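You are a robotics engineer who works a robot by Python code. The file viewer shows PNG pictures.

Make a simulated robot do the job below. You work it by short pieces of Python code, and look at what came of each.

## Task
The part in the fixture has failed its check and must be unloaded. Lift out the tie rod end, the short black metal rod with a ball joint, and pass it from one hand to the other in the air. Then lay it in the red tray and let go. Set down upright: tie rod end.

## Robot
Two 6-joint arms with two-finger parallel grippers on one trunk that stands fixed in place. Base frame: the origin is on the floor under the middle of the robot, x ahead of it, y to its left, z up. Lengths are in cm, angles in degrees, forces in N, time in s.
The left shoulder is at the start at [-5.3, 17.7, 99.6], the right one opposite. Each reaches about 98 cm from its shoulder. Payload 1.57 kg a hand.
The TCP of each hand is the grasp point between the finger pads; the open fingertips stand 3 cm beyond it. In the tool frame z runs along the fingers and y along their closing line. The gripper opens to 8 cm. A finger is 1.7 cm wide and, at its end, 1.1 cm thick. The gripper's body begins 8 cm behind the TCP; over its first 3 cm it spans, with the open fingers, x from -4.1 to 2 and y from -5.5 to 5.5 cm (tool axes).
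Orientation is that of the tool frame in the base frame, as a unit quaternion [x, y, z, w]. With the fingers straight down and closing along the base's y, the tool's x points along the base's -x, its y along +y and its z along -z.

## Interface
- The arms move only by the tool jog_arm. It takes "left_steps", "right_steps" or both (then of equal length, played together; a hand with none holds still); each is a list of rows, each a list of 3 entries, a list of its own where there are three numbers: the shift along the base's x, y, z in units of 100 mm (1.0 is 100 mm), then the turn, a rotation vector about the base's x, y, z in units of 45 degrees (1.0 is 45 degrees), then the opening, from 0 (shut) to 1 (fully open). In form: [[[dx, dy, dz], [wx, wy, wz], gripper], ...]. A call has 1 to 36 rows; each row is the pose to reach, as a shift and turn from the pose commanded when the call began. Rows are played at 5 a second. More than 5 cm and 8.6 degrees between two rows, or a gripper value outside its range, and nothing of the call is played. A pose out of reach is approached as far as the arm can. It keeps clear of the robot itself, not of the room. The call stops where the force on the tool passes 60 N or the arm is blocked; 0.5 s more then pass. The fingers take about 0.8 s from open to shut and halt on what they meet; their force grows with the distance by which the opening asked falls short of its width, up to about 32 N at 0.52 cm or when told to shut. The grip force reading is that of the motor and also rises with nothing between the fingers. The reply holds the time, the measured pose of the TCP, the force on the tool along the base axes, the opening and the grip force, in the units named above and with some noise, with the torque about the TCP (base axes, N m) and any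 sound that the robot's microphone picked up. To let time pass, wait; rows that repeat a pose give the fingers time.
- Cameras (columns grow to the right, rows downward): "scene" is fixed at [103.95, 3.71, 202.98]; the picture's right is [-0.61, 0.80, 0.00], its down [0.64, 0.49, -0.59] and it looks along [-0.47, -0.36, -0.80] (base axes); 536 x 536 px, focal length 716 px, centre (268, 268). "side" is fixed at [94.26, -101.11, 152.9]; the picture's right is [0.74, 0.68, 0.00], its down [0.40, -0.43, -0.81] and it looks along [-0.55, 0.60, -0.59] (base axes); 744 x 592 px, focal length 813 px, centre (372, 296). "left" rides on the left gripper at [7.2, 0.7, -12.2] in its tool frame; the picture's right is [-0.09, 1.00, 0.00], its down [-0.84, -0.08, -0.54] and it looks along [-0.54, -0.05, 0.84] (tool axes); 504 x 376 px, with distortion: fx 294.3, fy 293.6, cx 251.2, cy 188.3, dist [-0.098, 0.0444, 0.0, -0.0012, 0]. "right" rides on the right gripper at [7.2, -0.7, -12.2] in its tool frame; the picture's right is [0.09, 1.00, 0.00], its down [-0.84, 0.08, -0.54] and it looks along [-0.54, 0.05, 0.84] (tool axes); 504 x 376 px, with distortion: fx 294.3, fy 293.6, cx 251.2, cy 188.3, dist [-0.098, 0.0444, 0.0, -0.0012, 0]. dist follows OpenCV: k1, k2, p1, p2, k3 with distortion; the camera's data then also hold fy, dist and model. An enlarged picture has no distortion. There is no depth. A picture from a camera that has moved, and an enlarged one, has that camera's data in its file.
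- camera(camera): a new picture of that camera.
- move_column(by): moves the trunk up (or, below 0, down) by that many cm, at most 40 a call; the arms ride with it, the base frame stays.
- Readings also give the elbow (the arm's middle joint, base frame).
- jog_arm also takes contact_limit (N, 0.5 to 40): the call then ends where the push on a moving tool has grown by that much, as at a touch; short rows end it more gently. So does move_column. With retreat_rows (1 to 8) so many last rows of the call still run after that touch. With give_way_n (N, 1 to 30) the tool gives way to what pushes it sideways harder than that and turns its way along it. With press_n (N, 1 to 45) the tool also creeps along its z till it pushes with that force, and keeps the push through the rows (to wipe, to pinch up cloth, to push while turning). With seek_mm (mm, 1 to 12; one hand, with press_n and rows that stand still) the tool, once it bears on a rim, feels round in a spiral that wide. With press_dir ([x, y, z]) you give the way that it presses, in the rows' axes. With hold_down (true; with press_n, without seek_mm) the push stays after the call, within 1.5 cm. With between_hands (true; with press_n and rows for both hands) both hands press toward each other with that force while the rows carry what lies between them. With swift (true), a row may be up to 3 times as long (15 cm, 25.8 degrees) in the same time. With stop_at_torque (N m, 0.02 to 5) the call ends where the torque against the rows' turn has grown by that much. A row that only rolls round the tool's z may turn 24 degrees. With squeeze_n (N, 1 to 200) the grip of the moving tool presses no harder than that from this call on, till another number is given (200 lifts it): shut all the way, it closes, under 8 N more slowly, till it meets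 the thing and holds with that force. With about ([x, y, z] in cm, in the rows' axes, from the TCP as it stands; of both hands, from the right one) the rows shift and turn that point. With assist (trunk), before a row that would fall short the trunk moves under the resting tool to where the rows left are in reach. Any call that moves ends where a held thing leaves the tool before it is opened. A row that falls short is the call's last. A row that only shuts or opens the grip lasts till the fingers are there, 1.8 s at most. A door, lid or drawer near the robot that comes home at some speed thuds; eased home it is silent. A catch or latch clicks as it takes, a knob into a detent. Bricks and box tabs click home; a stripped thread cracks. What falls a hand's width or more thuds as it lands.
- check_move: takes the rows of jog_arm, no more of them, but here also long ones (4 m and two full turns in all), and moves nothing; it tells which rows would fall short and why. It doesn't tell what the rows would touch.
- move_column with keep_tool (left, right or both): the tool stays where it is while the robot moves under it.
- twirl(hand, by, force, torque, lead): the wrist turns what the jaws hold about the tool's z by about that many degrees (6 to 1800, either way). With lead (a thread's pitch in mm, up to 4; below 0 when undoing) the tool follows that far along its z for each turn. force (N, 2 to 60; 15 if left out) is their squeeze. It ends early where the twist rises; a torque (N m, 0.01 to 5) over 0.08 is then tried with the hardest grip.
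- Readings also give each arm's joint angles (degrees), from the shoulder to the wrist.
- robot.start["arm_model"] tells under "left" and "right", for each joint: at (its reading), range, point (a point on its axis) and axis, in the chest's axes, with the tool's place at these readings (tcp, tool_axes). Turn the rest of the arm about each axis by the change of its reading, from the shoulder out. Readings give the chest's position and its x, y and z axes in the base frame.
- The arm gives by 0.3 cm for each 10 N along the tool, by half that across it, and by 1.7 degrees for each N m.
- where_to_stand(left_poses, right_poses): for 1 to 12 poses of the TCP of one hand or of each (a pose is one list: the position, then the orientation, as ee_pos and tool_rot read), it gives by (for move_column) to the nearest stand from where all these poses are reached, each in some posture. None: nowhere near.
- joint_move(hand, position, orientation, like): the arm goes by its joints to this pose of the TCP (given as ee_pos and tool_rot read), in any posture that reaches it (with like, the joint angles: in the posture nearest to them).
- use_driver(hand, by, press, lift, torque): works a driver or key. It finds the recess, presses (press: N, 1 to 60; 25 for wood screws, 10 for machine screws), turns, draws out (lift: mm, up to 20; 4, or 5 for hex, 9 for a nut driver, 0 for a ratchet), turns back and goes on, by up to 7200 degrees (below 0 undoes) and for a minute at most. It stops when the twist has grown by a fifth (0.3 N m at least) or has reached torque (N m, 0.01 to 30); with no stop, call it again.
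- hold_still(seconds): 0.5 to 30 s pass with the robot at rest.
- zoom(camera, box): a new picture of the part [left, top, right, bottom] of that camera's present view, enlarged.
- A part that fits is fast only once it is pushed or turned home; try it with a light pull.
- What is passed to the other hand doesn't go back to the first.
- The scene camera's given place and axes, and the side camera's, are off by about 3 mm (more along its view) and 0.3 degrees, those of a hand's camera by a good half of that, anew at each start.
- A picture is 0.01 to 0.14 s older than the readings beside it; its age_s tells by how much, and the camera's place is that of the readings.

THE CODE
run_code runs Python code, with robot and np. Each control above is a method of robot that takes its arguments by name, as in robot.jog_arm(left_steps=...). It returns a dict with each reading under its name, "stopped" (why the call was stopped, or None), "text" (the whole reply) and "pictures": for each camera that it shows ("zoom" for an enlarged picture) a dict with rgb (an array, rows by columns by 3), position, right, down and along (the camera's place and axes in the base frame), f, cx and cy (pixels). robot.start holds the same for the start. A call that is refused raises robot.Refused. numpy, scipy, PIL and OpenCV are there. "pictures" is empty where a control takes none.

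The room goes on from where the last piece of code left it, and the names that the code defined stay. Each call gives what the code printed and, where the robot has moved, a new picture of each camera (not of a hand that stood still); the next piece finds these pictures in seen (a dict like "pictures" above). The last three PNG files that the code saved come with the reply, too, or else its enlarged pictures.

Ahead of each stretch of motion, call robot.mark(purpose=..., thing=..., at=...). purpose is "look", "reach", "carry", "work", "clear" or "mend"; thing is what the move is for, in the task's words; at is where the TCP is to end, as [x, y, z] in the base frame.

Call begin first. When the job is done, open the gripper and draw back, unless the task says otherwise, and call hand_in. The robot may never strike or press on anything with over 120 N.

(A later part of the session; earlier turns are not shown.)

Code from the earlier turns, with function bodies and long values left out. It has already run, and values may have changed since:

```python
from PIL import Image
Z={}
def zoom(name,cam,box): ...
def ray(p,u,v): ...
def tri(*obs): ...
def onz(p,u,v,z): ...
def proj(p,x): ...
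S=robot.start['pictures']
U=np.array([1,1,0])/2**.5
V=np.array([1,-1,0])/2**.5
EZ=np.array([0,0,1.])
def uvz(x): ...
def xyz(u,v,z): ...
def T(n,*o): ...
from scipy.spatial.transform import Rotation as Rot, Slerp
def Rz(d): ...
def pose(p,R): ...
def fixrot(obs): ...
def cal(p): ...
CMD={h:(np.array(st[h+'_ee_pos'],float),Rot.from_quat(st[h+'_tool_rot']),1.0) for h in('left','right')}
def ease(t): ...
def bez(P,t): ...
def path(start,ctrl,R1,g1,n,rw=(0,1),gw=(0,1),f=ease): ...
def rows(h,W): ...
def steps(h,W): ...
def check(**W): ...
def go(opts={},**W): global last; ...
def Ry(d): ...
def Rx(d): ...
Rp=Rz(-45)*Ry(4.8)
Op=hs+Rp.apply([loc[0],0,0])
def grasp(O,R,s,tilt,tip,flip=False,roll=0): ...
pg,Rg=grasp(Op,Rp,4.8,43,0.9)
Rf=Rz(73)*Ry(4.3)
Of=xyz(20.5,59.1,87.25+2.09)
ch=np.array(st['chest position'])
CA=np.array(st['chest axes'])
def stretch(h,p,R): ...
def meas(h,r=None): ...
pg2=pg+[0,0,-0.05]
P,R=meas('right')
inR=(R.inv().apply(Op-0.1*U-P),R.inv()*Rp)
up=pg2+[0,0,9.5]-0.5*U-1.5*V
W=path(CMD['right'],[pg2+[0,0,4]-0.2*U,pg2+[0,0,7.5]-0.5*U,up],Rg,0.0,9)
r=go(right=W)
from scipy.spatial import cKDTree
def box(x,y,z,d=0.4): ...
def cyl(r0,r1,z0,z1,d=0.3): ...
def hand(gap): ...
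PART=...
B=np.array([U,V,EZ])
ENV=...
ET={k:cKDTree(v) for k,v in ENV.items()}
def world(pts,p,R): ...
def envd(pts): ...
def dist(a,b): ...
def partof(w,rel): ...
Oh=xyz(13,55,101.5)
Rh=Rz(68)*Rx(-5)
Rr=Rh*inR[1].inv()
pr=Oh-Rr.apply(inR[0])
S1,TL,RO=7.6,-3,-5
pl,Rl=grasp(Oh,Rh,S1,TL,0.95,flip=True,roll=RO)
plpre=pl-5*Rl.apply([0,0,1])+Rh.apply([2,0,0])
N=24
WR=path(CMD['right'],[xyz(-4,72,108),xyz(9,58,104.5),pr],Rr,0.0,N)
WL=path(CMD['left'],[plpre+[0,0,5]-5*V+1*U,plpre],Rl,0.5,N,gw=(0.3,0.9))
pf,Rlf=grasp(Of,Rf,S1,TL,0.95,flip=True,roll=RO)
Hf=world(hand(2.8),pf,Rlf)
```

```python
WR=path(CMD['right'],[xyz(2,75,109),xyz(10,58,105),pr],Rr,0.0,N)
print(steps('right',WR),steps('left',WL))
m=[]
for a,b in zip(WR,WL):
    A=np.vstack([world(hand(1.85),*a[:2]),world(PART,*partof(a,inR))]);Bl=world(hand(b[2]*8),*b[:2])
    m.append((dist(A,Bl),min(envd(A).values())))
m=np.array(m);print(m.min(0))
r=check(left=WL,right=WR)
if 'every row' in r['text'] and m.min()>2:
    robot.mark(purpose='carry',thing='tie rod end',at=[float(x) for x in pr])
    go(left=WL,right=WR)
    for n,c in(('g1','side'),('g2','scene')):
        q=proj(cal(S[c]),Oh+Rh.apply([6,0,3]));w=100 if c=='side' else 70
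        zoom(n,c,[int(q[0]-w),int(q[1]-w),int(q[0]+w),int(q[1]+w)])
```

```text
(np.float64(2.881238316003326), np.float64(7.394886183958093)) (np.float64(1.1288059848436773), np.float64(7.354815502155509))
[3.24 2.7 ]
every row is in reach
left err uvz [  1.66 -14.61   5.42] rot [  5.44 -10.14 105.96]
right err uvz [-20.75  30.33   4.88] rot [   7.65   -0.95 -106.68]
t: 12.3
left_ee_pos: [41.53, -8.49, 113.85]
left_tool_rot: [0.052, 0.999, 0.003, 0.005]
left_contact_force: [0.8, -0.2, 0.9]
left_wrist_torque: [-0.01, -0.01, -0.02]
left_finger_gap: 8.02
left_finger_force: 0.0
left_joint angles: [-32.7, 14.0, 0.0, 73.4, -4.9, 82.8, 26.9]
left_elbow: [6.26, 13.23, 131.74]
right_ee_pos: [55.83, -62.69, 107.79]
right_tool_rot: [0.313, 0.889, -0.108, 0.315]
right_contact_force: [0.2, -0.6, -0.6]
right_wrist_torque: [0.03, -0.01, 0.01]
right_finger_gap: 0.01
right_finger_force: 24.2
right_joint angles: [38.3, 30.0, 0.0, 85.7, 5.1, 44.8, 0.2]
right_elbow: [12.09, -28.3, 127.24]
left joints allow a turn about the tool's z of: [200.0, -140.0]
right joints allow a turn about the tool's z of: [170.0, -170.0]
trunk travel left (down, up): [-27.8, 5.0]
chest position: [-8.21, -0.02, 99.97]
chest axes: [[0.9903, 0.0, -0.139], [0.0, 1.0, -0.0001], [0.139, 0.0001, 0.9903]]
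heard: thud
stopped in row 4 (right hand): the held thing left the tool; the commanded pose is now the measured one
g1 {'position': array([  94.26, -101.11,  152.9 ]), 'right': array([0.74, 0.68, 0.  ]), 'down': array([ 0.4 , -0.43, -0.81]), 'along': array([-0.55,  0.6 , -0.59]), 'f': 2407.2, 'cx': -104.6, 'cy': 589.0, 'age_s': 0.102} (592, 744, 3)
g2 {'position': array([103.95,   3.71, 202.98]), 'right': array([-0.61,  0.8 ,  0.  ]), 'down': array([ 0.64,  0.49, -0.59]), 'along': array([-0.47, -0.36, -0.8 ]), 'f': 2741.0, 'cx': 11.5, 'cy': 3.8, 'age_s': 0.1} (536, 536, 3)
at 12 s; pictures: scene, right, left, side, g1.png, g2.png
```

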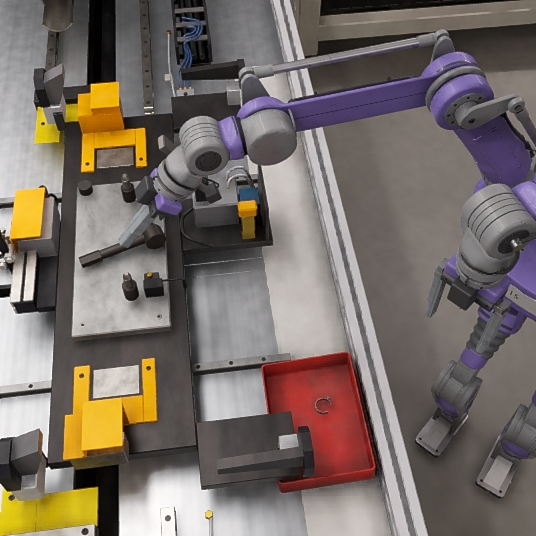

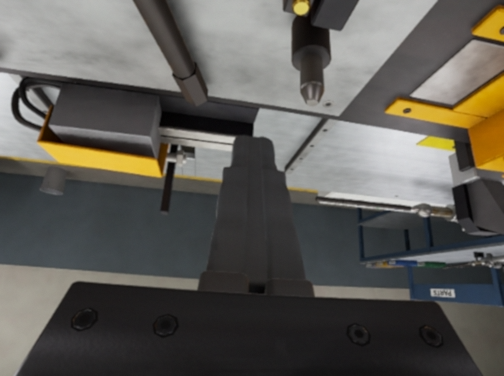

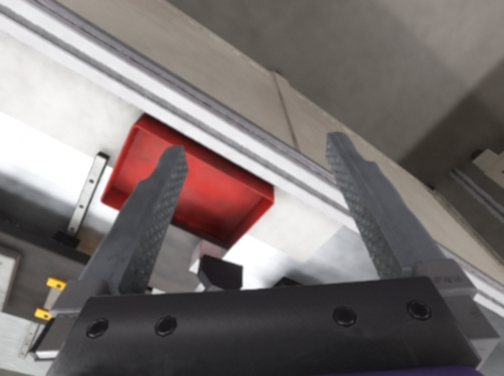

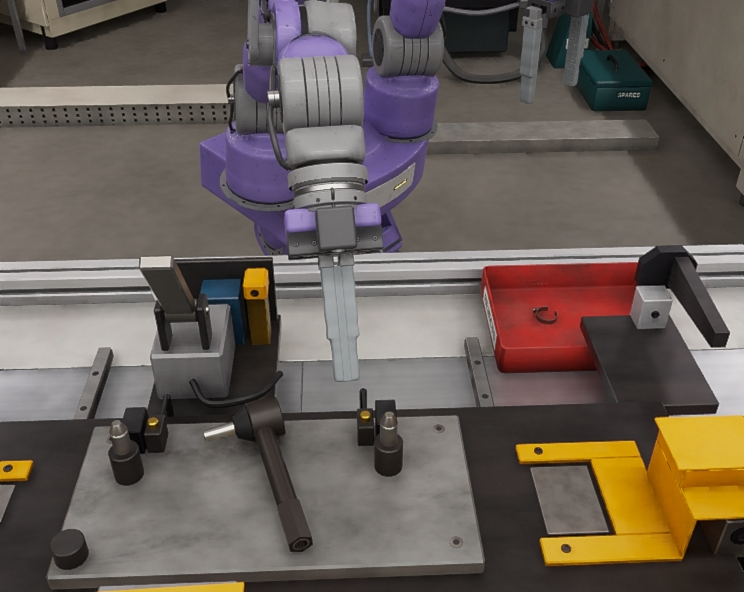

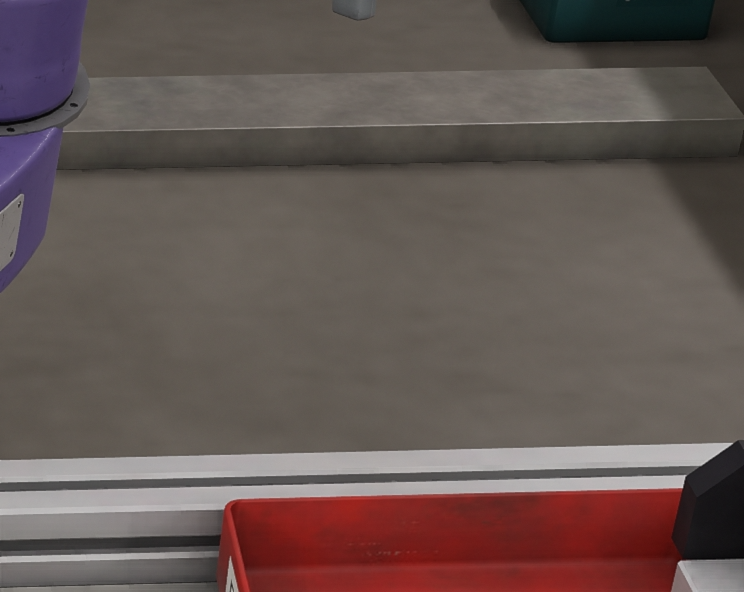

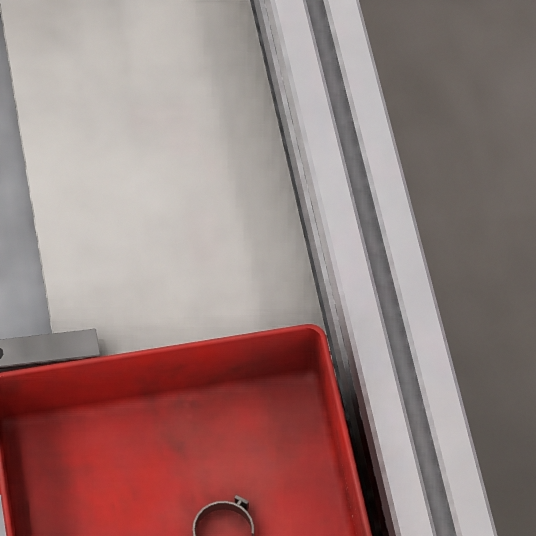

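```python
print([w[2] for w in WR[:6]])
def resync(h,g): 
    p,R=meas(h);CMD[h]=(p,R,g)
resync('right',0.0);resync('left',1.0)
print(last['stopped'])
print([ (w[0],w[1].as_quat()) for w in WL[2:5]])
zoom('m1','side',[190,385,330,560]);zoom('m2','scene',[70,195,180,305]);zoom('m3','side',[195,385,295,465])
```

```text
[np.float64(0.0), np.float64(0.0), np.float64(0.0), np.float64(0.0), np.float64(0.0), np.float64(0.0)]
stopped in row 4 (right hand): the held thing left the tool; the commanded pose is now the measured one
[(array([ 41.19,  -8.31, 113.87]), array([0.04, 1.  , 0.  , 0.  ])), (array([ 41.6 ,  -8.76, 113.83]), array([0.06, 1.  , 0.  , 0.01])), (array([ 42.09,  -9.32, 113.76]), array([0.1 , 0.99, 0.  , 0.01]))]
m1 {'position': array([  94.26, -101.11,  152.9 ]), 'right': array([0.74, 0.68, 0.  ]), 'down': array([ 0.4 , -0.43, -0.81]), 'along': array([-0.55,  0.6 , -0.59]), 'f': 2751.1, 'cx': 750.9, 'cy': -301.1, 'age_s': 0.102} (592, 744, 3)
m2 {'position': array([103.95,   3.71, 202.98]), 'right': array([-0.61,  0.8 ,  0.  ]), 'down': array([ 0.64,  0.49, -0.59]), 'along': array([-0.47, -0.36, -0.8 ]), 'f': 3488.5, 'cx': 964.8, 'cy': 355.7, 'age_s': 0.1} (536, 536, 3)
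m3 {'position': array([  94.26, -101.11,  152.9 ]), 'right': array([0.74, 0.68, 0.  ]), 'down': array([ 0.4 , -0.43, -0.81]), 'along': array([-0.55,  0.6 , -0.59]), 'f': 6018.1, 'cx': 1311.8, 'cy': -658.6, 'age_s': 0.102} (592, 744, 3)
at 12 s; pictures: m1.png, m2.png, m3.png
```

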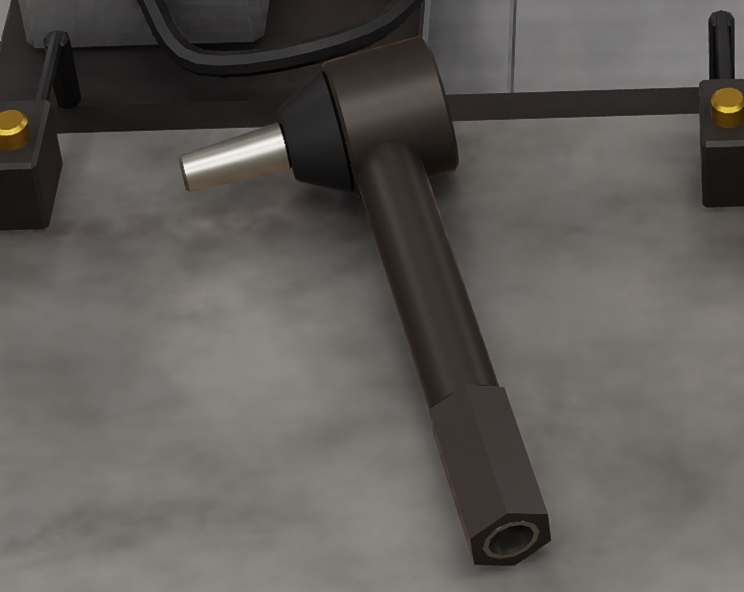

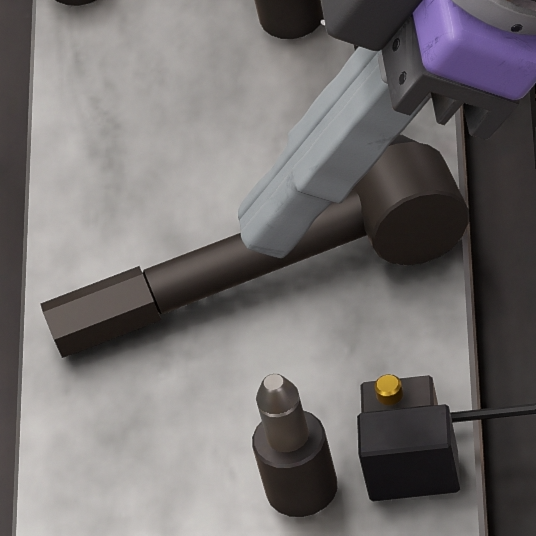

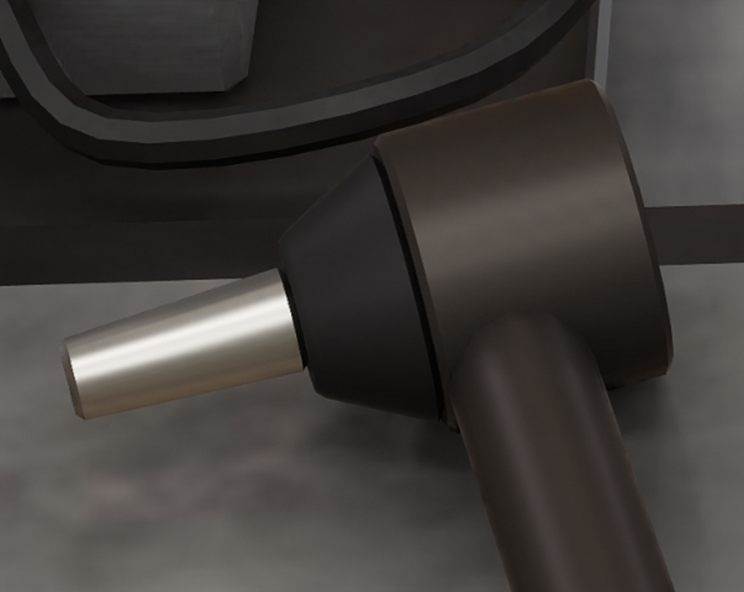

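```python
a,b=cal(Z['m2']),cal(Z['m1'])
e1=T('top start',(a,143,275),(b,466,386));e2=T('top end',(a,43,311),(b,510,514))
e3=T('+u start',(a,155,303),(b,504,387));e4=T('+u end',(a,54,340),(b,548,515))
e5=T('-u start',(a,140,266),(b,430,406));e6=T('-u end',(a,41,302),(b,472,537))
e7=T('+u low end',(a,62,356),(b,551,541))
from scipy.optimize import least_squares
c=cal(Z['m3'])
r_=1.155
obs=[(a,143,275,[10.5,r_,0]),(b,466,386,[10.5,r_,0]),(a,43,311,[14.5,r_,0]),(b,510,514,[14.5,r_,0]),
(a,155,303,[10.5,r_/2,-1]),(b,504,387,[10.5,r_/2,-1]),(a,54,340,[14.5,r_/2,-1]),(b,548,515,[14.5,r_/2,-1]),
(a,140,266,[10.5,r_/2,1]),(b,430,406,[10.5,r_/2,1]),(a,41,302,[14.5,r_/2,1]),(b,472,537,[14.5,r_/2,1]),
(c,72,380,[0,0,5.56]),(a,421,223,[0,0,-1.95])]
def fit(obs,O,R):
    def res(x): return np.concatenate([(proj(p,O+x[:3]+(Rot.from_rotvec(x[3:])*R).apply(q))-[u,v])*np.linalg.norm(O-p['position'])/p['f'] for p,u,v,q in obs])
    s=least_squares(res,np.zeros(6));print('res cm',s.fun)
    return O+s.x[:3],Rot.from_rotvec(s.x[3:])*R
Op2,Rp2=fit(obs,xyz(-12,81,96.9),Rz(-30)*Ry(3)*Rx(90))
print(uvz(Op2),Rp2.as_euler('ZYX',degrees=True),uvz(Op2+Rp2.apply([0,0,5.56])))
import cv2
def overlay(p,pts,name,col=(0,255,0)):
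    im=p['rgb'].copy()
    for q in pts:
        u,v=proj(p,q)
        if 0<=u<im.shape[1]-1 and 0<=v<im.shape[0]-1: im[int(round(v)),int(round(u))]=col
    Image.fromarray(im).save(name)
overlay(a,world(PART,Op2,Rp2),'o1.png');overlay(b,world(PART,Op2,Rp2),'o2.png')
a,b=cal(S['scene']),cal(S['side'])
T('pin2 top',(a,125,176),(b,117,424));T('yellow2',(a,146,192),(b,153,422))
zoom('m4','side',[120,245,300,420])
```

```text
top start [ 57.49 -71.78  97.34] uvz [-10.11  91.4   97.34] [0.0, 0.0]
top end [ 61.03 -73.65  97.17] uvz [-8.92 95.23 97.17] [0.05, 0.05]
+u start [ 57.89 -70.84  96.77] uvz [-9.16 91.03 96.77] [0.03, 0.03]
+u end [ 61.45 -72.75  96.58] uvz [-7.99 94.9  96.58] [0.0, 0.0]
-u start [ 56.98 -72.57  96.82] uvz [-11.02  91.61  96.82] [0.03, 0.03]
-u end [ 60.52 -74.47  96.59] uvz [-9.86 95.45 96.59] [0.03, 0.03]
+u low end [ 61.41 -72.7   95.5 ] uvz [-7.99 94.83 95.5 ] [0.03, 0.03]
res cm [-0.01 -0.05 -0.02 -0.06  0.01  0.07 -0.06 -0.02 -0.05 -0.09  0.04 -0.06  0.01  0.    0.03 -0.05 -0.   -0.    0.01  0.09  0.01  0.1  -0.03  0.06
 -0.06 -0.04 -0.01  0.11]
[-13.13  81.29  97.06] [-27.93   4.29  94.12] [-18.44  82.89  96.66]
pin2 top [ 42.9  -78.42 101.41] uvz [-25.12  85.79 101.41] [0.03, 0.03]
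yellow2 [ 41.74 -74.54  98.17] uvz [-23.19  82.23  98.17] [0.12, 0.12]
m4 {'position': array([  94.26, -101.11,  152.9 ]), 'right': array([0.74, 0.68, 0.  ]), 'down': array([ 0.4 , -0.43, -0.81]), 'along': array([-0.55,  0.6 , -0.59]), 'f': 2751.1, 'cx': 920.0, 'cy': 172.5, 'age_s': 0.102} (592, 744, 3)
at 12 s; pictures: o1.png, o2.png, m4.png
```

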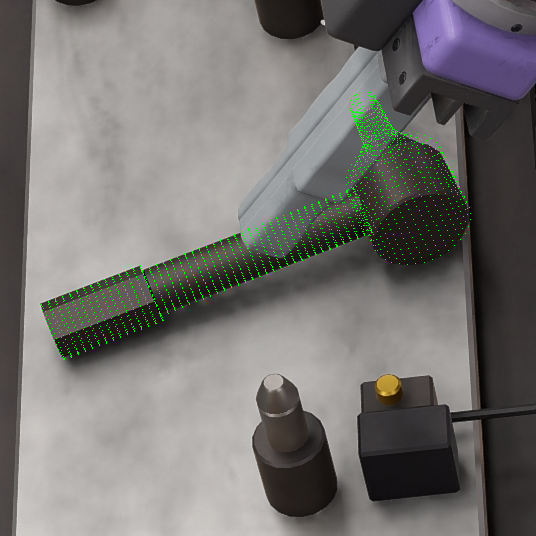

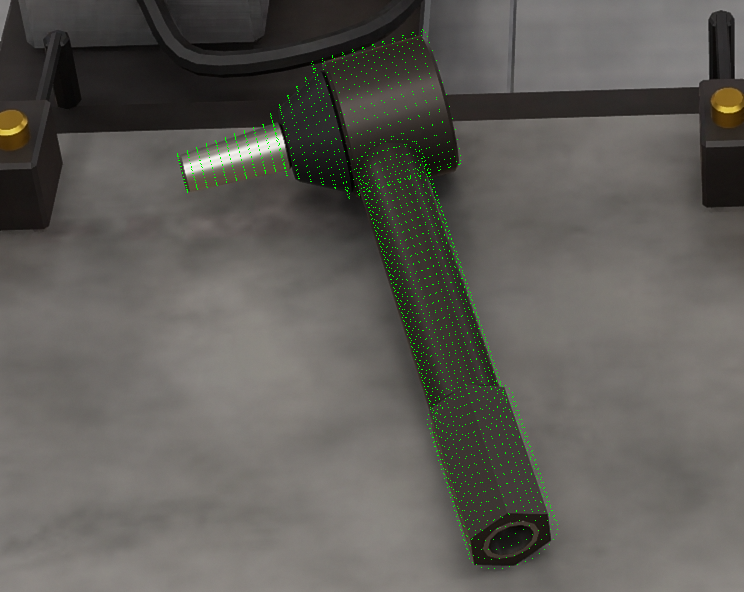

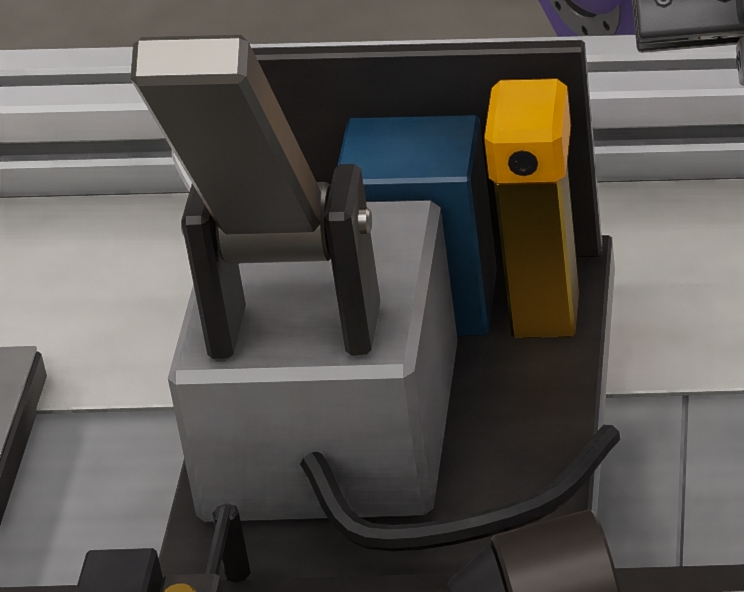

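```python
CR=Rot.from_matrix(CA)
def ik(h,p,R):
    sg=1 if h=='left' else -1
    sh=np.array([3,17.66*sg,0]);w=CA@(p-22*R.apply([0,0,1])-ch)-sh
    a=np.arctan2(w[1],w[0]);r=np.hypot(w[0],w[1])-10;D=np.hypot(r,w[2])
    al=np.arccos(np.clip((34.32**2+D*D-31.68**2)/(2*34.32*D),-1,1));q2=np.arctan2(r,w[2])-al
    e=34.32*np.array([np.sin(q2),np.cos(q2)]);q4=np.arctan2(r-e[0],w[2]-e[1])
    q=(Rz(-np.degrees(a))*CR*R*Ry(-90)).as_euler('XYX',degrees=True)
    rad=np.array([np.cos(a),np.sin(a),0])
    pts=[CA.T@(sh+x)+ch for x in(0*rad,rad*e[0]+EZ*e[1],w-10*rad,w)]
    return np.array([sg*np.degrees(a),np.degrees(q2),np.degrees(q4),-sg*q[0],q[1],-sg*q[2]]),D,pts
print(ik('right',*meas('right'))[:2],ik('left',*meas('left'))[:2])
b=cal(Z['m4']);a=cal(S['scene'])
T('block corner',(a,195,207),(b,410,372));T('lug',(a,203,183),(b,347,168));T('blue',(a,258,200),(b,476,117));T('backplate',(a,262,226),(b,583,43))
lev=box((-1.6,1.6),(-1.5,1.5),(0,13),.5);lev=Rx(-36).apply(lev)+[-21.4,70,103]
ENV['clamp']=np.vstack([lev,box((-24.8,-17.2),(63,73),(90,100.5),.7),box((-24,-18.5),(67.5,72.5),(99,105.5),.5),box((-25,-13),(58,65),(88,102),.7)])@B
ENV['rail']=box((-30,60),(42,48),(87,92.5),.8)@B
ENV['sensors']=np.vstack([box((-4,.3),(79,83.5),(95,98.6)),box((-26.3,-22.3),(79,83.5),(95,98.6)),box((-3.5,-2.5),(75,80),(93,97.5))])@B
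ENV['table']=box((-45,35),(76,102),(90,93.6),1)@B
ET={k:cKDTree(v) for k,v in ENV.items()}
e=Rp2.as_euler('ZYX',degrees=True);Rlev=Rz(e[0])*Ry(3.6);Oc=Op2+[0,0,-0.1-0.15]
for tl,ro in((29,0),(29,-3),(26,-2),(33,-3)):
    p,R=grasp(Oc,Rlev,3.9,tl,1.35,roll=ro);Hh=world(hand(3.4),p,R)
    print(tl,ro,ik('right',p,R)[:2],envd(Hh)['clamp'],Hh[:,2].min(),dist(Hh,world(PART[PART[:,0]<2.01],Oc,Rp2)))
pg3,Rg3=grasp(Oc,Rlev,3.9,27,1.35,roll=-2)
Rp3=Rlev*Rx(93);inR=(Rg3.inv().apply(Oc-pg3),Rg3.inv()*Rp3)
S1,TL,RO,TIP=7.0,0,-4,1.25
def seg(P): return np.vstack([np.linspace(a,b,12) for a,b in zip(P,P[1:])])
out=[]
for u in(8,12,16,20):
 for v in(53,56):
  for z in(101,104):
   for ps in(-10,10,30,50,70,85,100,115):
    for ph in(0,10,20,30):
     for ro in(-10,0,10,20,30):
        Oh=xyz(u,v,z);Rh=Rz(ps)*Ry(ph)*Rx(ro)
        Rr=Rh*inR[1].inv();pr=Oh-Rr.apply(inR[0]);pl,Rl=grasp(Oh,Rh,S1,TL,TIP,flip=True,roll=RO)
        qr,Dr,Pr=ik('right',pr,Rr);qb=ik('right',pr-8*Rr.apply([0,0,1]),Rr)[0];ql,Dl,Pl=ik('left',pl-4*Rl.apply([0,0,1]),Rl)
        if Dl<63.5 and abs(qr[5])<162 and abs(qb[5])<165 and qb[2]<160 and qr[4]>25 and abs(qr[3])<150 and abs(ql[5])<160:
            out.append((np.degrees((Rr*Rg3.inv()).magnitude()),u,v,z,ps,ph,ro,Dl,dist(seg(Pr),seg(Pl)),Pr[3][2],*qr))
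out=np.array(sorted(out));print(len(out));np.set_printoptions(precision=1);print(out[:40]);np.set_printoptions(precision=2)
```

```text
(array([38.25, 30.19, 85.61,  5.14, 44.81,  0.19]), np.float64(58.44442019192397)) (array([-32.59,  14.14,  73.25,  -4.91,  82.95,  26.96]), np.float64(57.42693071532474))
block corner [ 38.96 -64.1   98.35] uvz [-17.78  72.88  98.35] [0.13, 0.13]
lug [ 36.59 -63.39 104.16] uvz [-18.95  70.69 104.16] [0.3, 0.3]
blue [ 31.   -54.78  99.45] uvz [-16.81  60.65  99.45] [0.27, 0.27]
backplate [ 34.14 -50.78 100.35] uvz [-11.77  60.04 100.35] [1.64, 1.64]
29 0 (array([ 45.79,  41.44,  91.57,  14.58,  60.45, -20.87]), np.float64(59.79623149258643)) 0.1 94.98304573007066 0.5
29 -3 (array([ 44.87,  40.74,  92.  ,  11.21,  59.33, -19.86]), np.float64(59.517373115165285)) 0.2 94.83897282067274 0.46
26 -2 (array([ 44.92,  43.23,  89.05,  11.04,  62.46, -19.36]), np.float64(60.803666316561184)) 0.3 94.8985347423415 0.58
33 -3 (array([ 45.22,  38.19,  95.45,  13.1 ,  55.65, -21.17]), np.float64(57.943041922418004)) 0.1 94.82966667206348 0.29
371
[[ 115.7    8.    53.   101.    30.     0.   -10.    62.4   17.1   95.5   -0.1   24.8  165.2 -123.4   38.5   24.9]
 [ 134.1    8.    53.   101.    70.     0.   -10.    58.2   20.2   95.5   26.5   25.6  169.8  124.3   40.   144.3]
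 [ 134.1    8.    56.   101.    70.     0.   -10.    60.8   20.4   95.5   28.2   26.4  165.4  123.3   41.4  145.7]
 [ 134.1   12.    53.   101.    70.     0.   -10.    58.5   21.2   95.5   19.7   25.3  166.9  129.7   34.5  137.5]
 [ 134.1   16.    53.   101.    70.     0.   -10.    59.    22.2   95.5   13.6   25.6  163.6  136.4   30.   129.7]
 [ 134.5    8.    53.   104.    70.    10.     0.    61.9   26.3  103.4   28.1    3.3  147.9  103.2   36.3  157.1]
 [ 134.5   12.    53.   104.    70.    10.     0.    62.5   27.   103.4   20.8    4.5  146.4  106.1   29.3  153.7]
 [ 140.5    8.    53.   101.    70.    10.   -10.    56.1   23.9   96.8   28.3   22.1  166.4  115.5   41.   142.9]
 [ 140.5   20.    56.   104.    70.    10.   -10.    62.4   26.6   99.8   12.3   19.   148.5  128.    27.3  127.9]
 [ 140.8    8.    53.   101.    70.    20.     0.    58.3   28.1  101.6   27.9    8.1  153.3   95.6   35.   154.4]
 [ 140.8    8.    53.   104.    70.    20.     0.    59.7   28.4  104.6   28.2    0.2  144.1   95.5   35.4  154.4]
 [ 140.8    8.    56.   101.    70.    20.     0.    60.9   27.8  101.6   29.5   11.   151.    95.4   36.6  154.6]
 [ 140.8    8.    56.   104.    70.    20.     0.    62.3   28.   104.6   29.8    4.1  142.9   95.3   37.   154.7]
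 [ 140.8   12.    53.   101.    70.    20.     0.    59.2   28.7  101.6   20.7    8.9  151.4   96.9   27.9  152.9]
 [ 140.8   12.    53.   104.    70.    20.     0.    60.6   29.1  104.6   20.9    1.6  142.9   96.8   28.2  152.9]
 [ 140.8   12.    56.   101.    70.    20.     0.    61.8   28.3  101.6   22.8   11.8  149.2   96.4   30.   153.4]
 [ 140.8   12.    56.   104.    70.    20.     0.    63.1   28.5  104.6   23.1    5.2  141.6   96.4   30.3  153.4]
 [ 144.1    8.    53.   101.    85.    10.     0.    58.1   25.8  100.4   36.1   15.3  154.3   98.5   59.   161.4]
 [ 144.1    8.    53.   104.    85.    10.     0.    59.7   26.   103.4   36.6    8.3  146.6   98.4   59.5  161.5]
 [ 144.1    8.    56.   101.    85.    10.     0.    60.7   25.7  100.4   36.9   17.9  151.4   98.4   59.8  161.5]
 [ 144.1    8.    56.   104.    85.    10.     0.    62.2   25.8  103.4   37.3   11.7  144.5   98.4   60.2  161.6]
 [ 144.1   12.    53.   101.    85.    10.     0.    58.7   26.8  100.4   29.4   15.3  152.7   99.2   52.4  160.1]
 [ 144.1   12.    53.   104.    85.    10.     0.    60.2   27.2  103.4   29.8    8.6  145.2   99.1   52.7  160.2]
 [ 144.1   12.    56.   101.    85.    10.     0.    61.3   26.6  100.4   30.7   18.   149.9   99.    53.6  160.4]
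 [ 144.1   12.    56.   104.    85.    10.     0.    62.7   26.8  103.4   31.    12.   143.2   99.    54.   160.5]
 [ 144.1   16.    53.   101.    85.    10.     0.    59.4   27.7  100.4   23.1   15.9  150.8  100.1   46.1  158.7]
 [ 144.1   16.    53.   104.    85.    10.     0.    60.9   28.1  103.4   23.4    9.6  143.7  100.    46.4  158.8]
 [ 144.1   16.    56.   101.    85.    10.     0.    62.    27.3  100.4   24.8   18.6  148.1   99.8   47.8  159.2]
 [ 144.1   16.    56.   104.    85.    10.     0.    63.4   27.6  103.4   25.1   12.8  141.7   99.8   48.1  159.2]
 [ 144.1   20.    53.   101.    85.    10.     0.    60.4   28.2  100.4   17.3   17.1  148.7  101.2   40.4  157.2]
 [ 144.1   20.    53.   104.    85.    10.     0.    61.9   28.6  103.4   17.5   11.1  142.   101.2   40.6  157.2]
 [ 144.1   20.    56.   101.    85.    10.     0.    63.    27.8  100.4   19.3   19.6  146.1  100.8   42.4  157.8]
 [ 147.     8.    56.   104.    70.    20.   -10.    57.9   27.2  101.2   31.4   13.   151.5  106.7   43.2  141.6]
 [ 147.    12.    56.   104.    70.    20.   -10.    58.7   28.2  101.2   24.8   13.5  149.8  109.1   37.   138.5]
 [ 147.    16.    53.   104.    70.    20.   -10.    57.2   29.2  101.2   16.4   11.9  150.1  113.9   29.2  132.8]
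 [ 147.    16.    56.   104.    70.    20.   -10.    59.7   28.8  101.2   18.8   14.6  147.8  112.3   31.3  134.6]
 [ 147.    20.    56.   104.    70.    20.   -10.    60.8   29.1  101.2   13.3   16.2  145.7  116.4   26.3  129.9]
 [ 147.3    8.    53.   101.    70.    30.     0.    56.3   29.9  102.8   27.6    4.7  149.5   87.7   33.5  152. ]
 [ 147.3    8.    53.   104.    70.    30.     0.    57.6   30.1  105.8   28.    -2.8  140.4   87.8   33.9  151.9]
 [ 147.3    8.    56.   101.    70.    30.     0.    58.9   29.6  102.8   29.2    8.1  147.7   87.8   35.1  151.9]]
at 12 s; pictures: none, as the robot has not moved
```

```python
def handparts(gap,h='right'):
    g=gap/2;sg=-1 if h=='right' else 1
    M=np.array([[-0.09*sg,1,0],[-0.84,-0.08*sg,-0.54],[-0.54,-0.05*sg,0.84]])
    return dict(fing=np.vstack([box((-.85,.85),(s*g,s*(g+1.1)),(-1,3),.25) for s in(1,-1)]+[box((-.9,.9),(s*g,s*(g+1.5)),(-8,-1)) for s in(1,-1)]),
      body=np.vstack([box((-2,2),(-3.7,3.7),(-12,-8)),box((-4.1,-2),(-1.6,1.6),(-12.3,-8))]),fl=cyl(3.3,3.3,-18,-12,.6),wr=cyl(5.3,5.3,-26,-19,.8),
      cam=box((-1.3,1.3),(-1.3,1.3),(-2.6,0))@M+[7.2,0.7*sg,-12.2])
def hand(gap,h='right'): return np.vstack(list(handparts(gap,h).values()))
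a=cal(zoom('n1','scene',[140,110,280,250]));b=cal(zoom('n2','side',[120,150,400,420]))
P,R=meas('right');hp=handparts(0)
overlay(a,world(np.vstack([hp['cam'],hp['body']]),P,R),'o1.png')
im=Image.fromarray(S['scene']['rgb']).crop((150,125,280,255)).resize((780,780),Image.BICUBIC)
s0=cal(S['scene']);s0=dict(s0,rgb=np.array(im),f=s0['f']*6,cx=(s0['cx']-150)*6,cy=(s0['cy']-125)*6)
im.save('o2.png')
overlay(b,ENV['clamp'],'o3.png')
```

```text
n1 {'position': array([103.95,   3.71, 202.98]), 'right': array([-0.61,  0.8 ,  0.  ]), 'down': array([ 0.64,  0.49, -0.59]), 'along': array([-0.47, -0.36, -0.8 ]), 'f': 2741.0, 'cx': 490.1, 'cy': 604.9, 'age_s': 0.1} (536, 536, 3)
n2 {'position': array([  94.26, -101.11,  152.9 ]), 'right': array([0.74, 0.68, 0.  ]), 'down': array([ 0.4 , -0.43, -0.81]), 'along': array([-0.55,  0.6 , -0.59]), 'f': 1783.1, 'cx': 617.6, 'cy': 320.1, 'age_s': 0.102} (592, 744, 3)
at 12 s; pictures: o1.png, o2.png, o3.png
```

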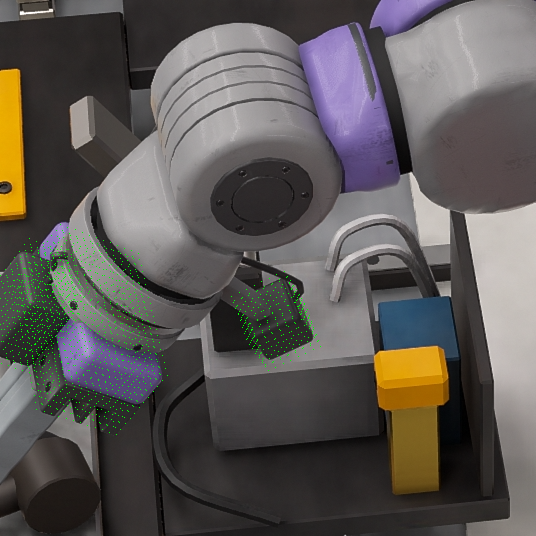

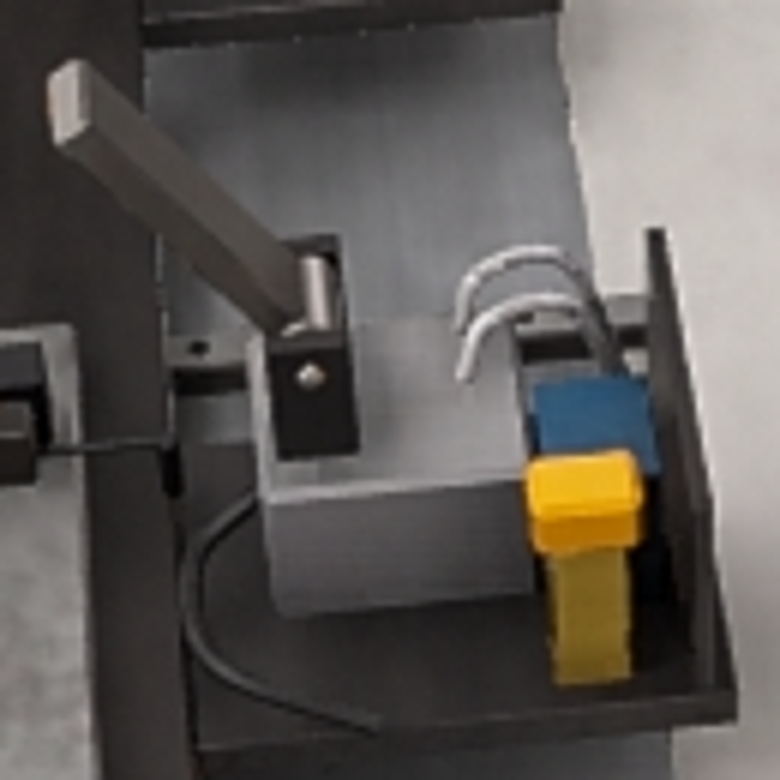

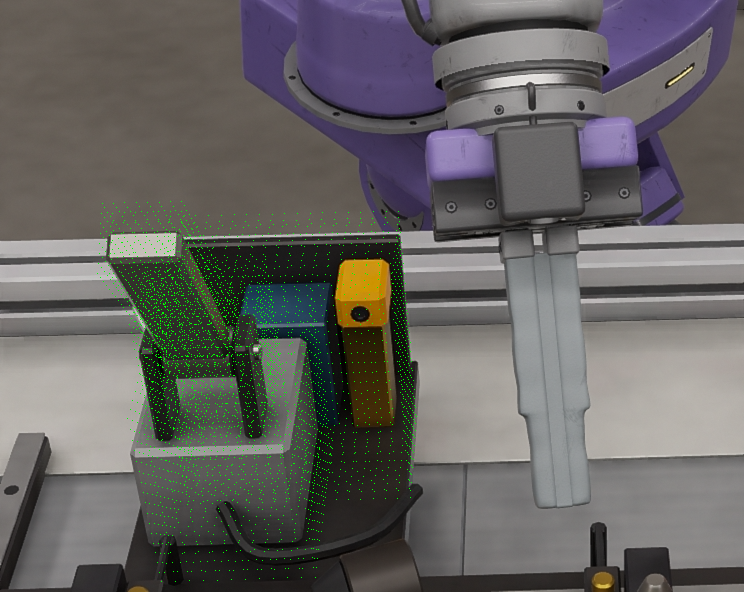

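```python
T('lever tip +u',(a,91,137),(b,178,235));T('lever tip -u',(a,88,97),(b,110,236));T('block corner',(a,205,376),(b,286,448))
lev=box((-1.55,1.55),(-1,1),(0,11.9),.4);lev=Rx(-32).apply(lev)+[-21.38,71.3,103.3]
ENV['clamp']=np.vstack([lev,box((-24.9,-17.7),(63.8,73),(90,98.8),.7),box((-23.9,-18.6),(70.1,72.6),(98,104.6),.4),box((-25,-13.4),(58,64.3),(88,101.3),.7)])@B
ET={k:cKDTree(v) for k,v in ENV.items()}
for tl in(22,25,28):
  for ro in(-2,-6,-10):
    p,R=grasp(Oc,Rlev,3.9,tl,1.3,roll=ro);hp=handparts(3.2)
    print(tl,ro,round(ik('right',p,R)[1],1),{k:envd(world(v,p,R))['clamp'] for k,v in hp.items()},world(hp['fing'],p,R)[:,2].min().round(2))
```

```text
lever tip +u [ 40.35 -68.64 113.18] uvz [-20.01  77.07 113.18] [0.02, 0.02]
lever tip -u [ 38.44 -70.58 113.21] uvz [-22.72  77.09 113.21] [0.02, 0.02]
block corner [ 39.21 -64.17  98.45] uvz [-17.65  73.11  98.45] [0.06, 0.06]
22 -2 62.4 {'fing': 8.0, 'body': 4.4, 'fl': 3.6, 'wr': 2.2, 'cam': 2.1} 94.97
22 -6 62.0 {'fing': 8.1, 'body': 4.8, 'fl': 4.6, 'wr': 3.2, 'cam': 2.9} 94.79
22 -10 61.6 {'fing': 8.3, 'body': 5.3, 'fl': 5.6, 'wr': 4.4, 'cam': 3.6} 94.62
25 -2 61.2 {'fing': 7.7, 'body': 4.0, 'fl': 3.2, 'wr': 1.6, 'cam': 1.9} 94.95
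25 -6 60.8 {'fing': 7.8, 'body': 4.4, 'fl': 4.2, 'wr': 2.7, 'cam': 2.5} 94.77
25 -10 60.4 {'fing': 8.0, 'body': 4.9, 'fl': 5.3, 'wr': 3.9, 'cam': 2.9} 94.6
28 -2 60.0 {'fing': 7.5, 'body': 3.7, 'fl': 2.8, 'wr': 1.2, 'cam': 1.4} 94.94
28 -6 59.6 {'fing': 7.6, 'body': 4.1, 'fl': 3.9, 'wr': 2.3, 'cam': 1.8} 94.76
28 -10 59.2 {'fing': 7.7, 'body': 4.6, 'fl': 5.0, 'wr': 3.5, 'cam': 2.3} 94.59
at 12 s; pictures: none, as the robot has not moved
```

```python
def go(opts={},**W):
    global last
    r=robot.jog_arm(**{h+'_steps':rows(h,w) for h,w in W.items()},**opts);last=r
    for h,w in W.items():
        CMD[h]=w[-1]
        print(h,'err uvz',uvz(np.array(r[h+'_ee_pos'])-w[-1][0]),'rot',uvz(np.degrees((Rot.from_quat(r[h+'_tool_rot'])*w[-1][1].inv()).as_rotvec())))
        if r['stopped']: resync(h,w[-1][2])
    print('\n'.join(l for l in r['text'].split('\n') if not any(k in l for k in('elbow','chest','trunk travel','joints allow'))));return r
pg3,Rg3=grasp(Oc,Rlev,3.9,25,1.42,roll=-2)
pre3=pg3+[0,0,4.5]+0.3*U
W=path(CMD['right'],[pre3+[0,0,3.5]+1.5*U,pre3],Rg3,0.44,11,gw=(0,0.7))
print(steps('right',W),[min(envd(world(hand(w[2]*8),*w[:2])).values()) for w in W],[round(ik('right',*w[:2])[1],1) for w in W])
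r=check(right=W)
if 'every row' in r['text']:
    robot.mark(purpose='mend',thing='tie rod end',at=[float(x) for x in pg3])
    go(right=W)
    zoom('g1','side',[170,320,350,520]);zoom('g2','scene',[85,180,185,280]);zoom('h1','right',[110,0,380,200])
```

```text
(np.float64(1.2839224766066801), np.float64(2.930727743510336)) [3.8, 3.9, 4.0, 4.4, 4.7, 4.8, 4.3, 3.7, 3.3, 3.0, 2.9] [np.float64(58.5), np.float64(58.8), np.float64(59.2), np.float64(59.8), np.float64(60.4), np.float64(61.0), np.float64(61.6), np.float64(62.1), np.float64(62.5), np.float64(62.7), np.float64(62.8)]
every row is in reach
right err uvz [-0.12 -0.1   0.06] rot [-0.25 -0.19 -0.18]
t: 14.8
left_ee_pos: [41.51, -8.54, 113.84]
left_tool_rot: [0.052, 0.999, 0.003, 0.005]
left_contact_force: [-0.1, 0.5, -0.1]
left_wrist_torque: [-0.02, 0.0, 0.0]
left_finger_gap: 8.02
left_finger_force: 0.1
left_joint angles: [-32.7, 14.0, 0.0, 73.4, -4.9, 82.8, 27.0]
right_ee_pos: [51.21, -68.08, 102.6]
right_tool_rot: [0.234, 0.954, -0.064, 0.177]
right_contact_force: [-0.4, -0.3, -0.3]
right_wrist_torque: [0.01, 0.0, 0.0]
right_finger_gap: 3.49
right_finger_force: 0.1
right_joint angles: [44.9, 43.8, 0.0, 80.3, 10.3, 63.2, -18.9]
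g1 {'position': array([  94.26, -101.11,  152.9 ]), 'right': array([0.74, 0.68, 0.  ]), 'down': array([ 0.4 , -0.43, -0.81]), 'along': array([-0.55,  0.6 , -0.59]), 'f': 2407.2, 'cx': 703.5, 'cy': -71.0, 'age_s': 0.059} (592, 744, 3)
g2 {'position': array([103.95,   3.71, 202.98]), 'right': array([-0.61,  0.8 ,  0.  ]), 'down': array([ 0.64,  0.49, -0.59]), 'along': array([-0.47, -0.36, -0.8 ]), 'f': 3837.4, 'cx': 980.9, 'cy': 471.7, 'age_s': 0.057} (536, 536, 3)
h1 {'position': array([ 41.09, -63.11, 111.39]), 'right': array([ 0.39,  0.92, -0.07]), 'down': array([ 0.56, -0.18,  0.81]), 'along': array([ 0.73, -0.36, -0.59]), 'f': 523.9, 'cx': 262.9, 'cy': 353.7, 'age_s': 0.045} (376, 504, 3)
at 15 s; pictures: scene, right, side, g1.png, g2.png, h1.png
```

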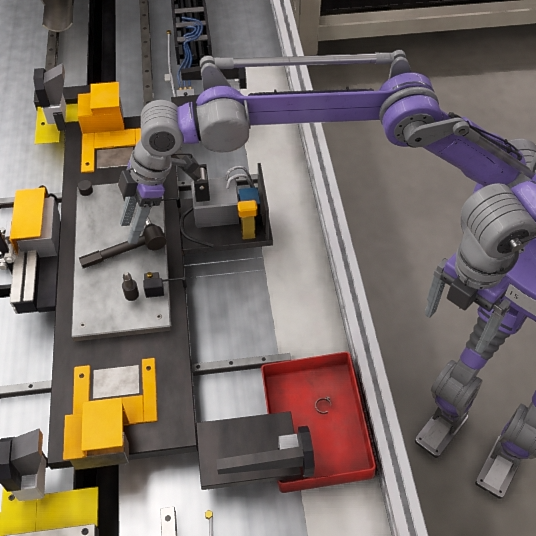

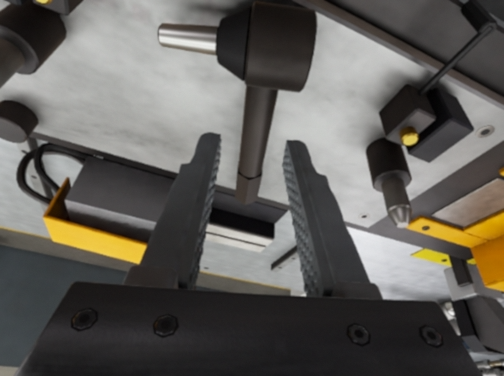

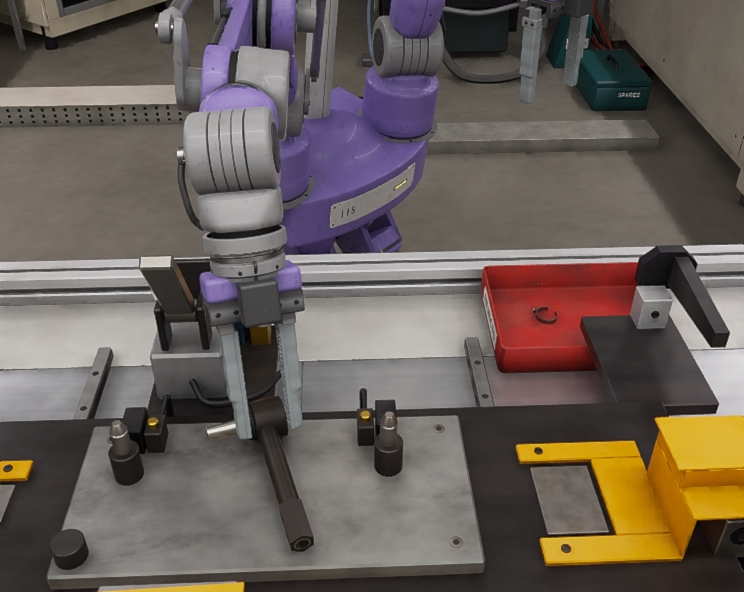

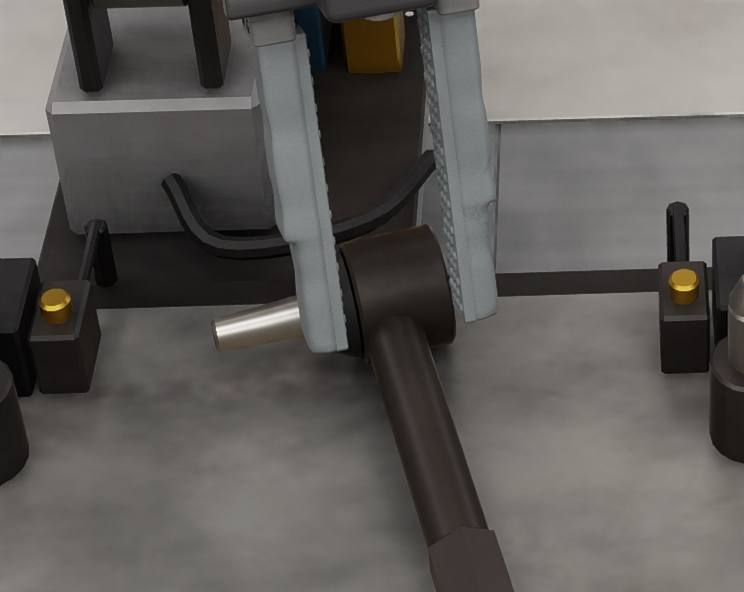

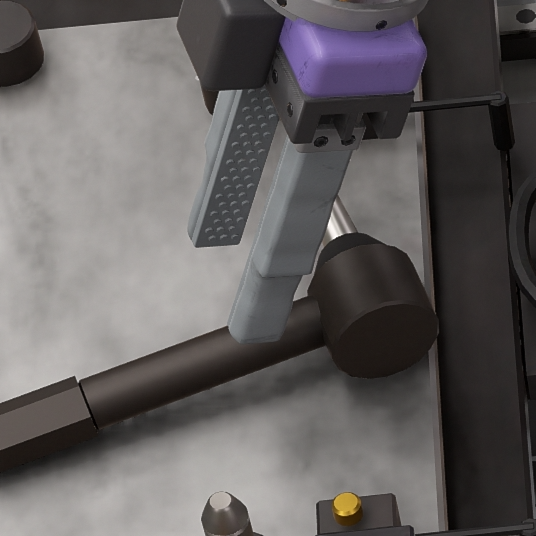

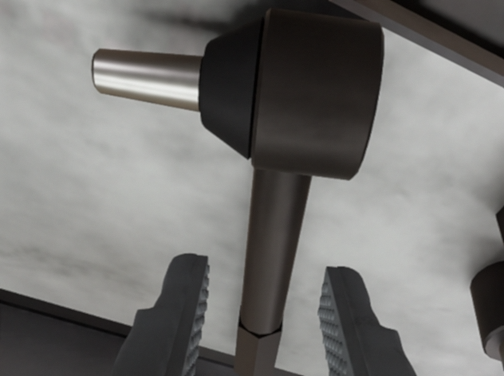

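```python
a,b,h=cal(Z['g2']),cal(Z['g1']),Z['h1']
P,R=meas('right')
x=T('finger corner',(a,197,247),(b,346,349));print('tool',R.inv().apply(x-P))
T('top start',(a,79,384),(b,459,527));T('+u start',(a,93,416),(b,494,529));T('-u start',(a,76,375),(b,428,545))
T('stud',(b,216,335),(h,95,71));print(uvz(Op2+Rp2.apply([0,0,5.56])))
obs=[(a,79,384,[10.5,r_,0]),(b,459,527,[10.5,r_,0]),(a,93,416,[10.5,r_/2,-1]),(b,494,529,[10.5,r_/2,-1]),(a,76,375,[10.5,r_/2,1]),(b,428,545,[10.5,r_/2,1]),
(b,215,335,[0,0,5.56]),(a,386,339,[0,0,-1.95]),(h,95,71,[0,0,5.56]),(h,260,337,[10.5,r_,0])]
Op3,Rq=fit(obs,Op2,Rp2);print(uvz(Op3),Rq.as_euler('ZYX',degrees=True))
a2=cal(zoom('g2b','scene',[85,180,185,280]));h2=zoom('h1b','right',[110,0,380,200])
overlay(a2,world(PART,Op3,Rq),'o1.png');overlay(h2,world(PART,Op3,Rq),'o2.png');overlay(b,world(PART,Op3,Rq),'o3.png')
```

```text
finger corner [ 51.89 -70.78 100.16] uvz [-13.36  86.74 100.16] [0.01, 0.01]
tool [-0.81 -1.97  3.03]
top start [ 57.52 -71.63  97.4 ] uvz [-9.98 91.33 97.4 ] [0.02, 0.02]
+u start [ 57.95 -70.66  96.79] uvz [-8.99 90.94 96.79] [0.01, 0.01]
-u start [ 57.02 -72.42  96.85] uvz [-10.88  91.53  96.85] [0.02, 0.02]
stud [ 45.5  -71.25  96.7 ] uvz [-18.21  82.56  96.7 ] [0.05, 0.05]
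[-18.44  82.89  96.66]
res cm [ 0.07  0.05 -0.01 -0.04 -0.01 -0.01 -0.03 -0.01  0.07  0.02 -0.03  0.07 -0.02  0.03  0.08  0.    0.07  0.1  -0.14  0.1 ]
[-12.85  81.11  96.89] [-29.02   3.79  91.84]
g2b {'position': array([103.95,   3.71, 202.98]), 'right': array([-0.61,  0.8 ,  0.  ]), 'down': array([ 0.64,  0.49, -0.59]), 'along': array([-0.47, -0.36, -0.8 ]), 'f': 3837.4, 'cx': 980.9, 'cy': 471.7, 'age_s': 0.057} (536, 536, 3)
h1b {'position': array([ 41.09, -63.11, 111.39]), 'right': array([ 0.39,  0.92, -0.07]), 'down': array([ 0.56, -0.18,  0.81]), 'along': array([ 0.73, -0.36, -0.59]), 'f': 523.9, 'cx': 262.9, 'cy': 353.7, 'age_s': 0.045} (376, 504, 3)
at 15 s; pictures: o1.png, o2.png, o3.png
```

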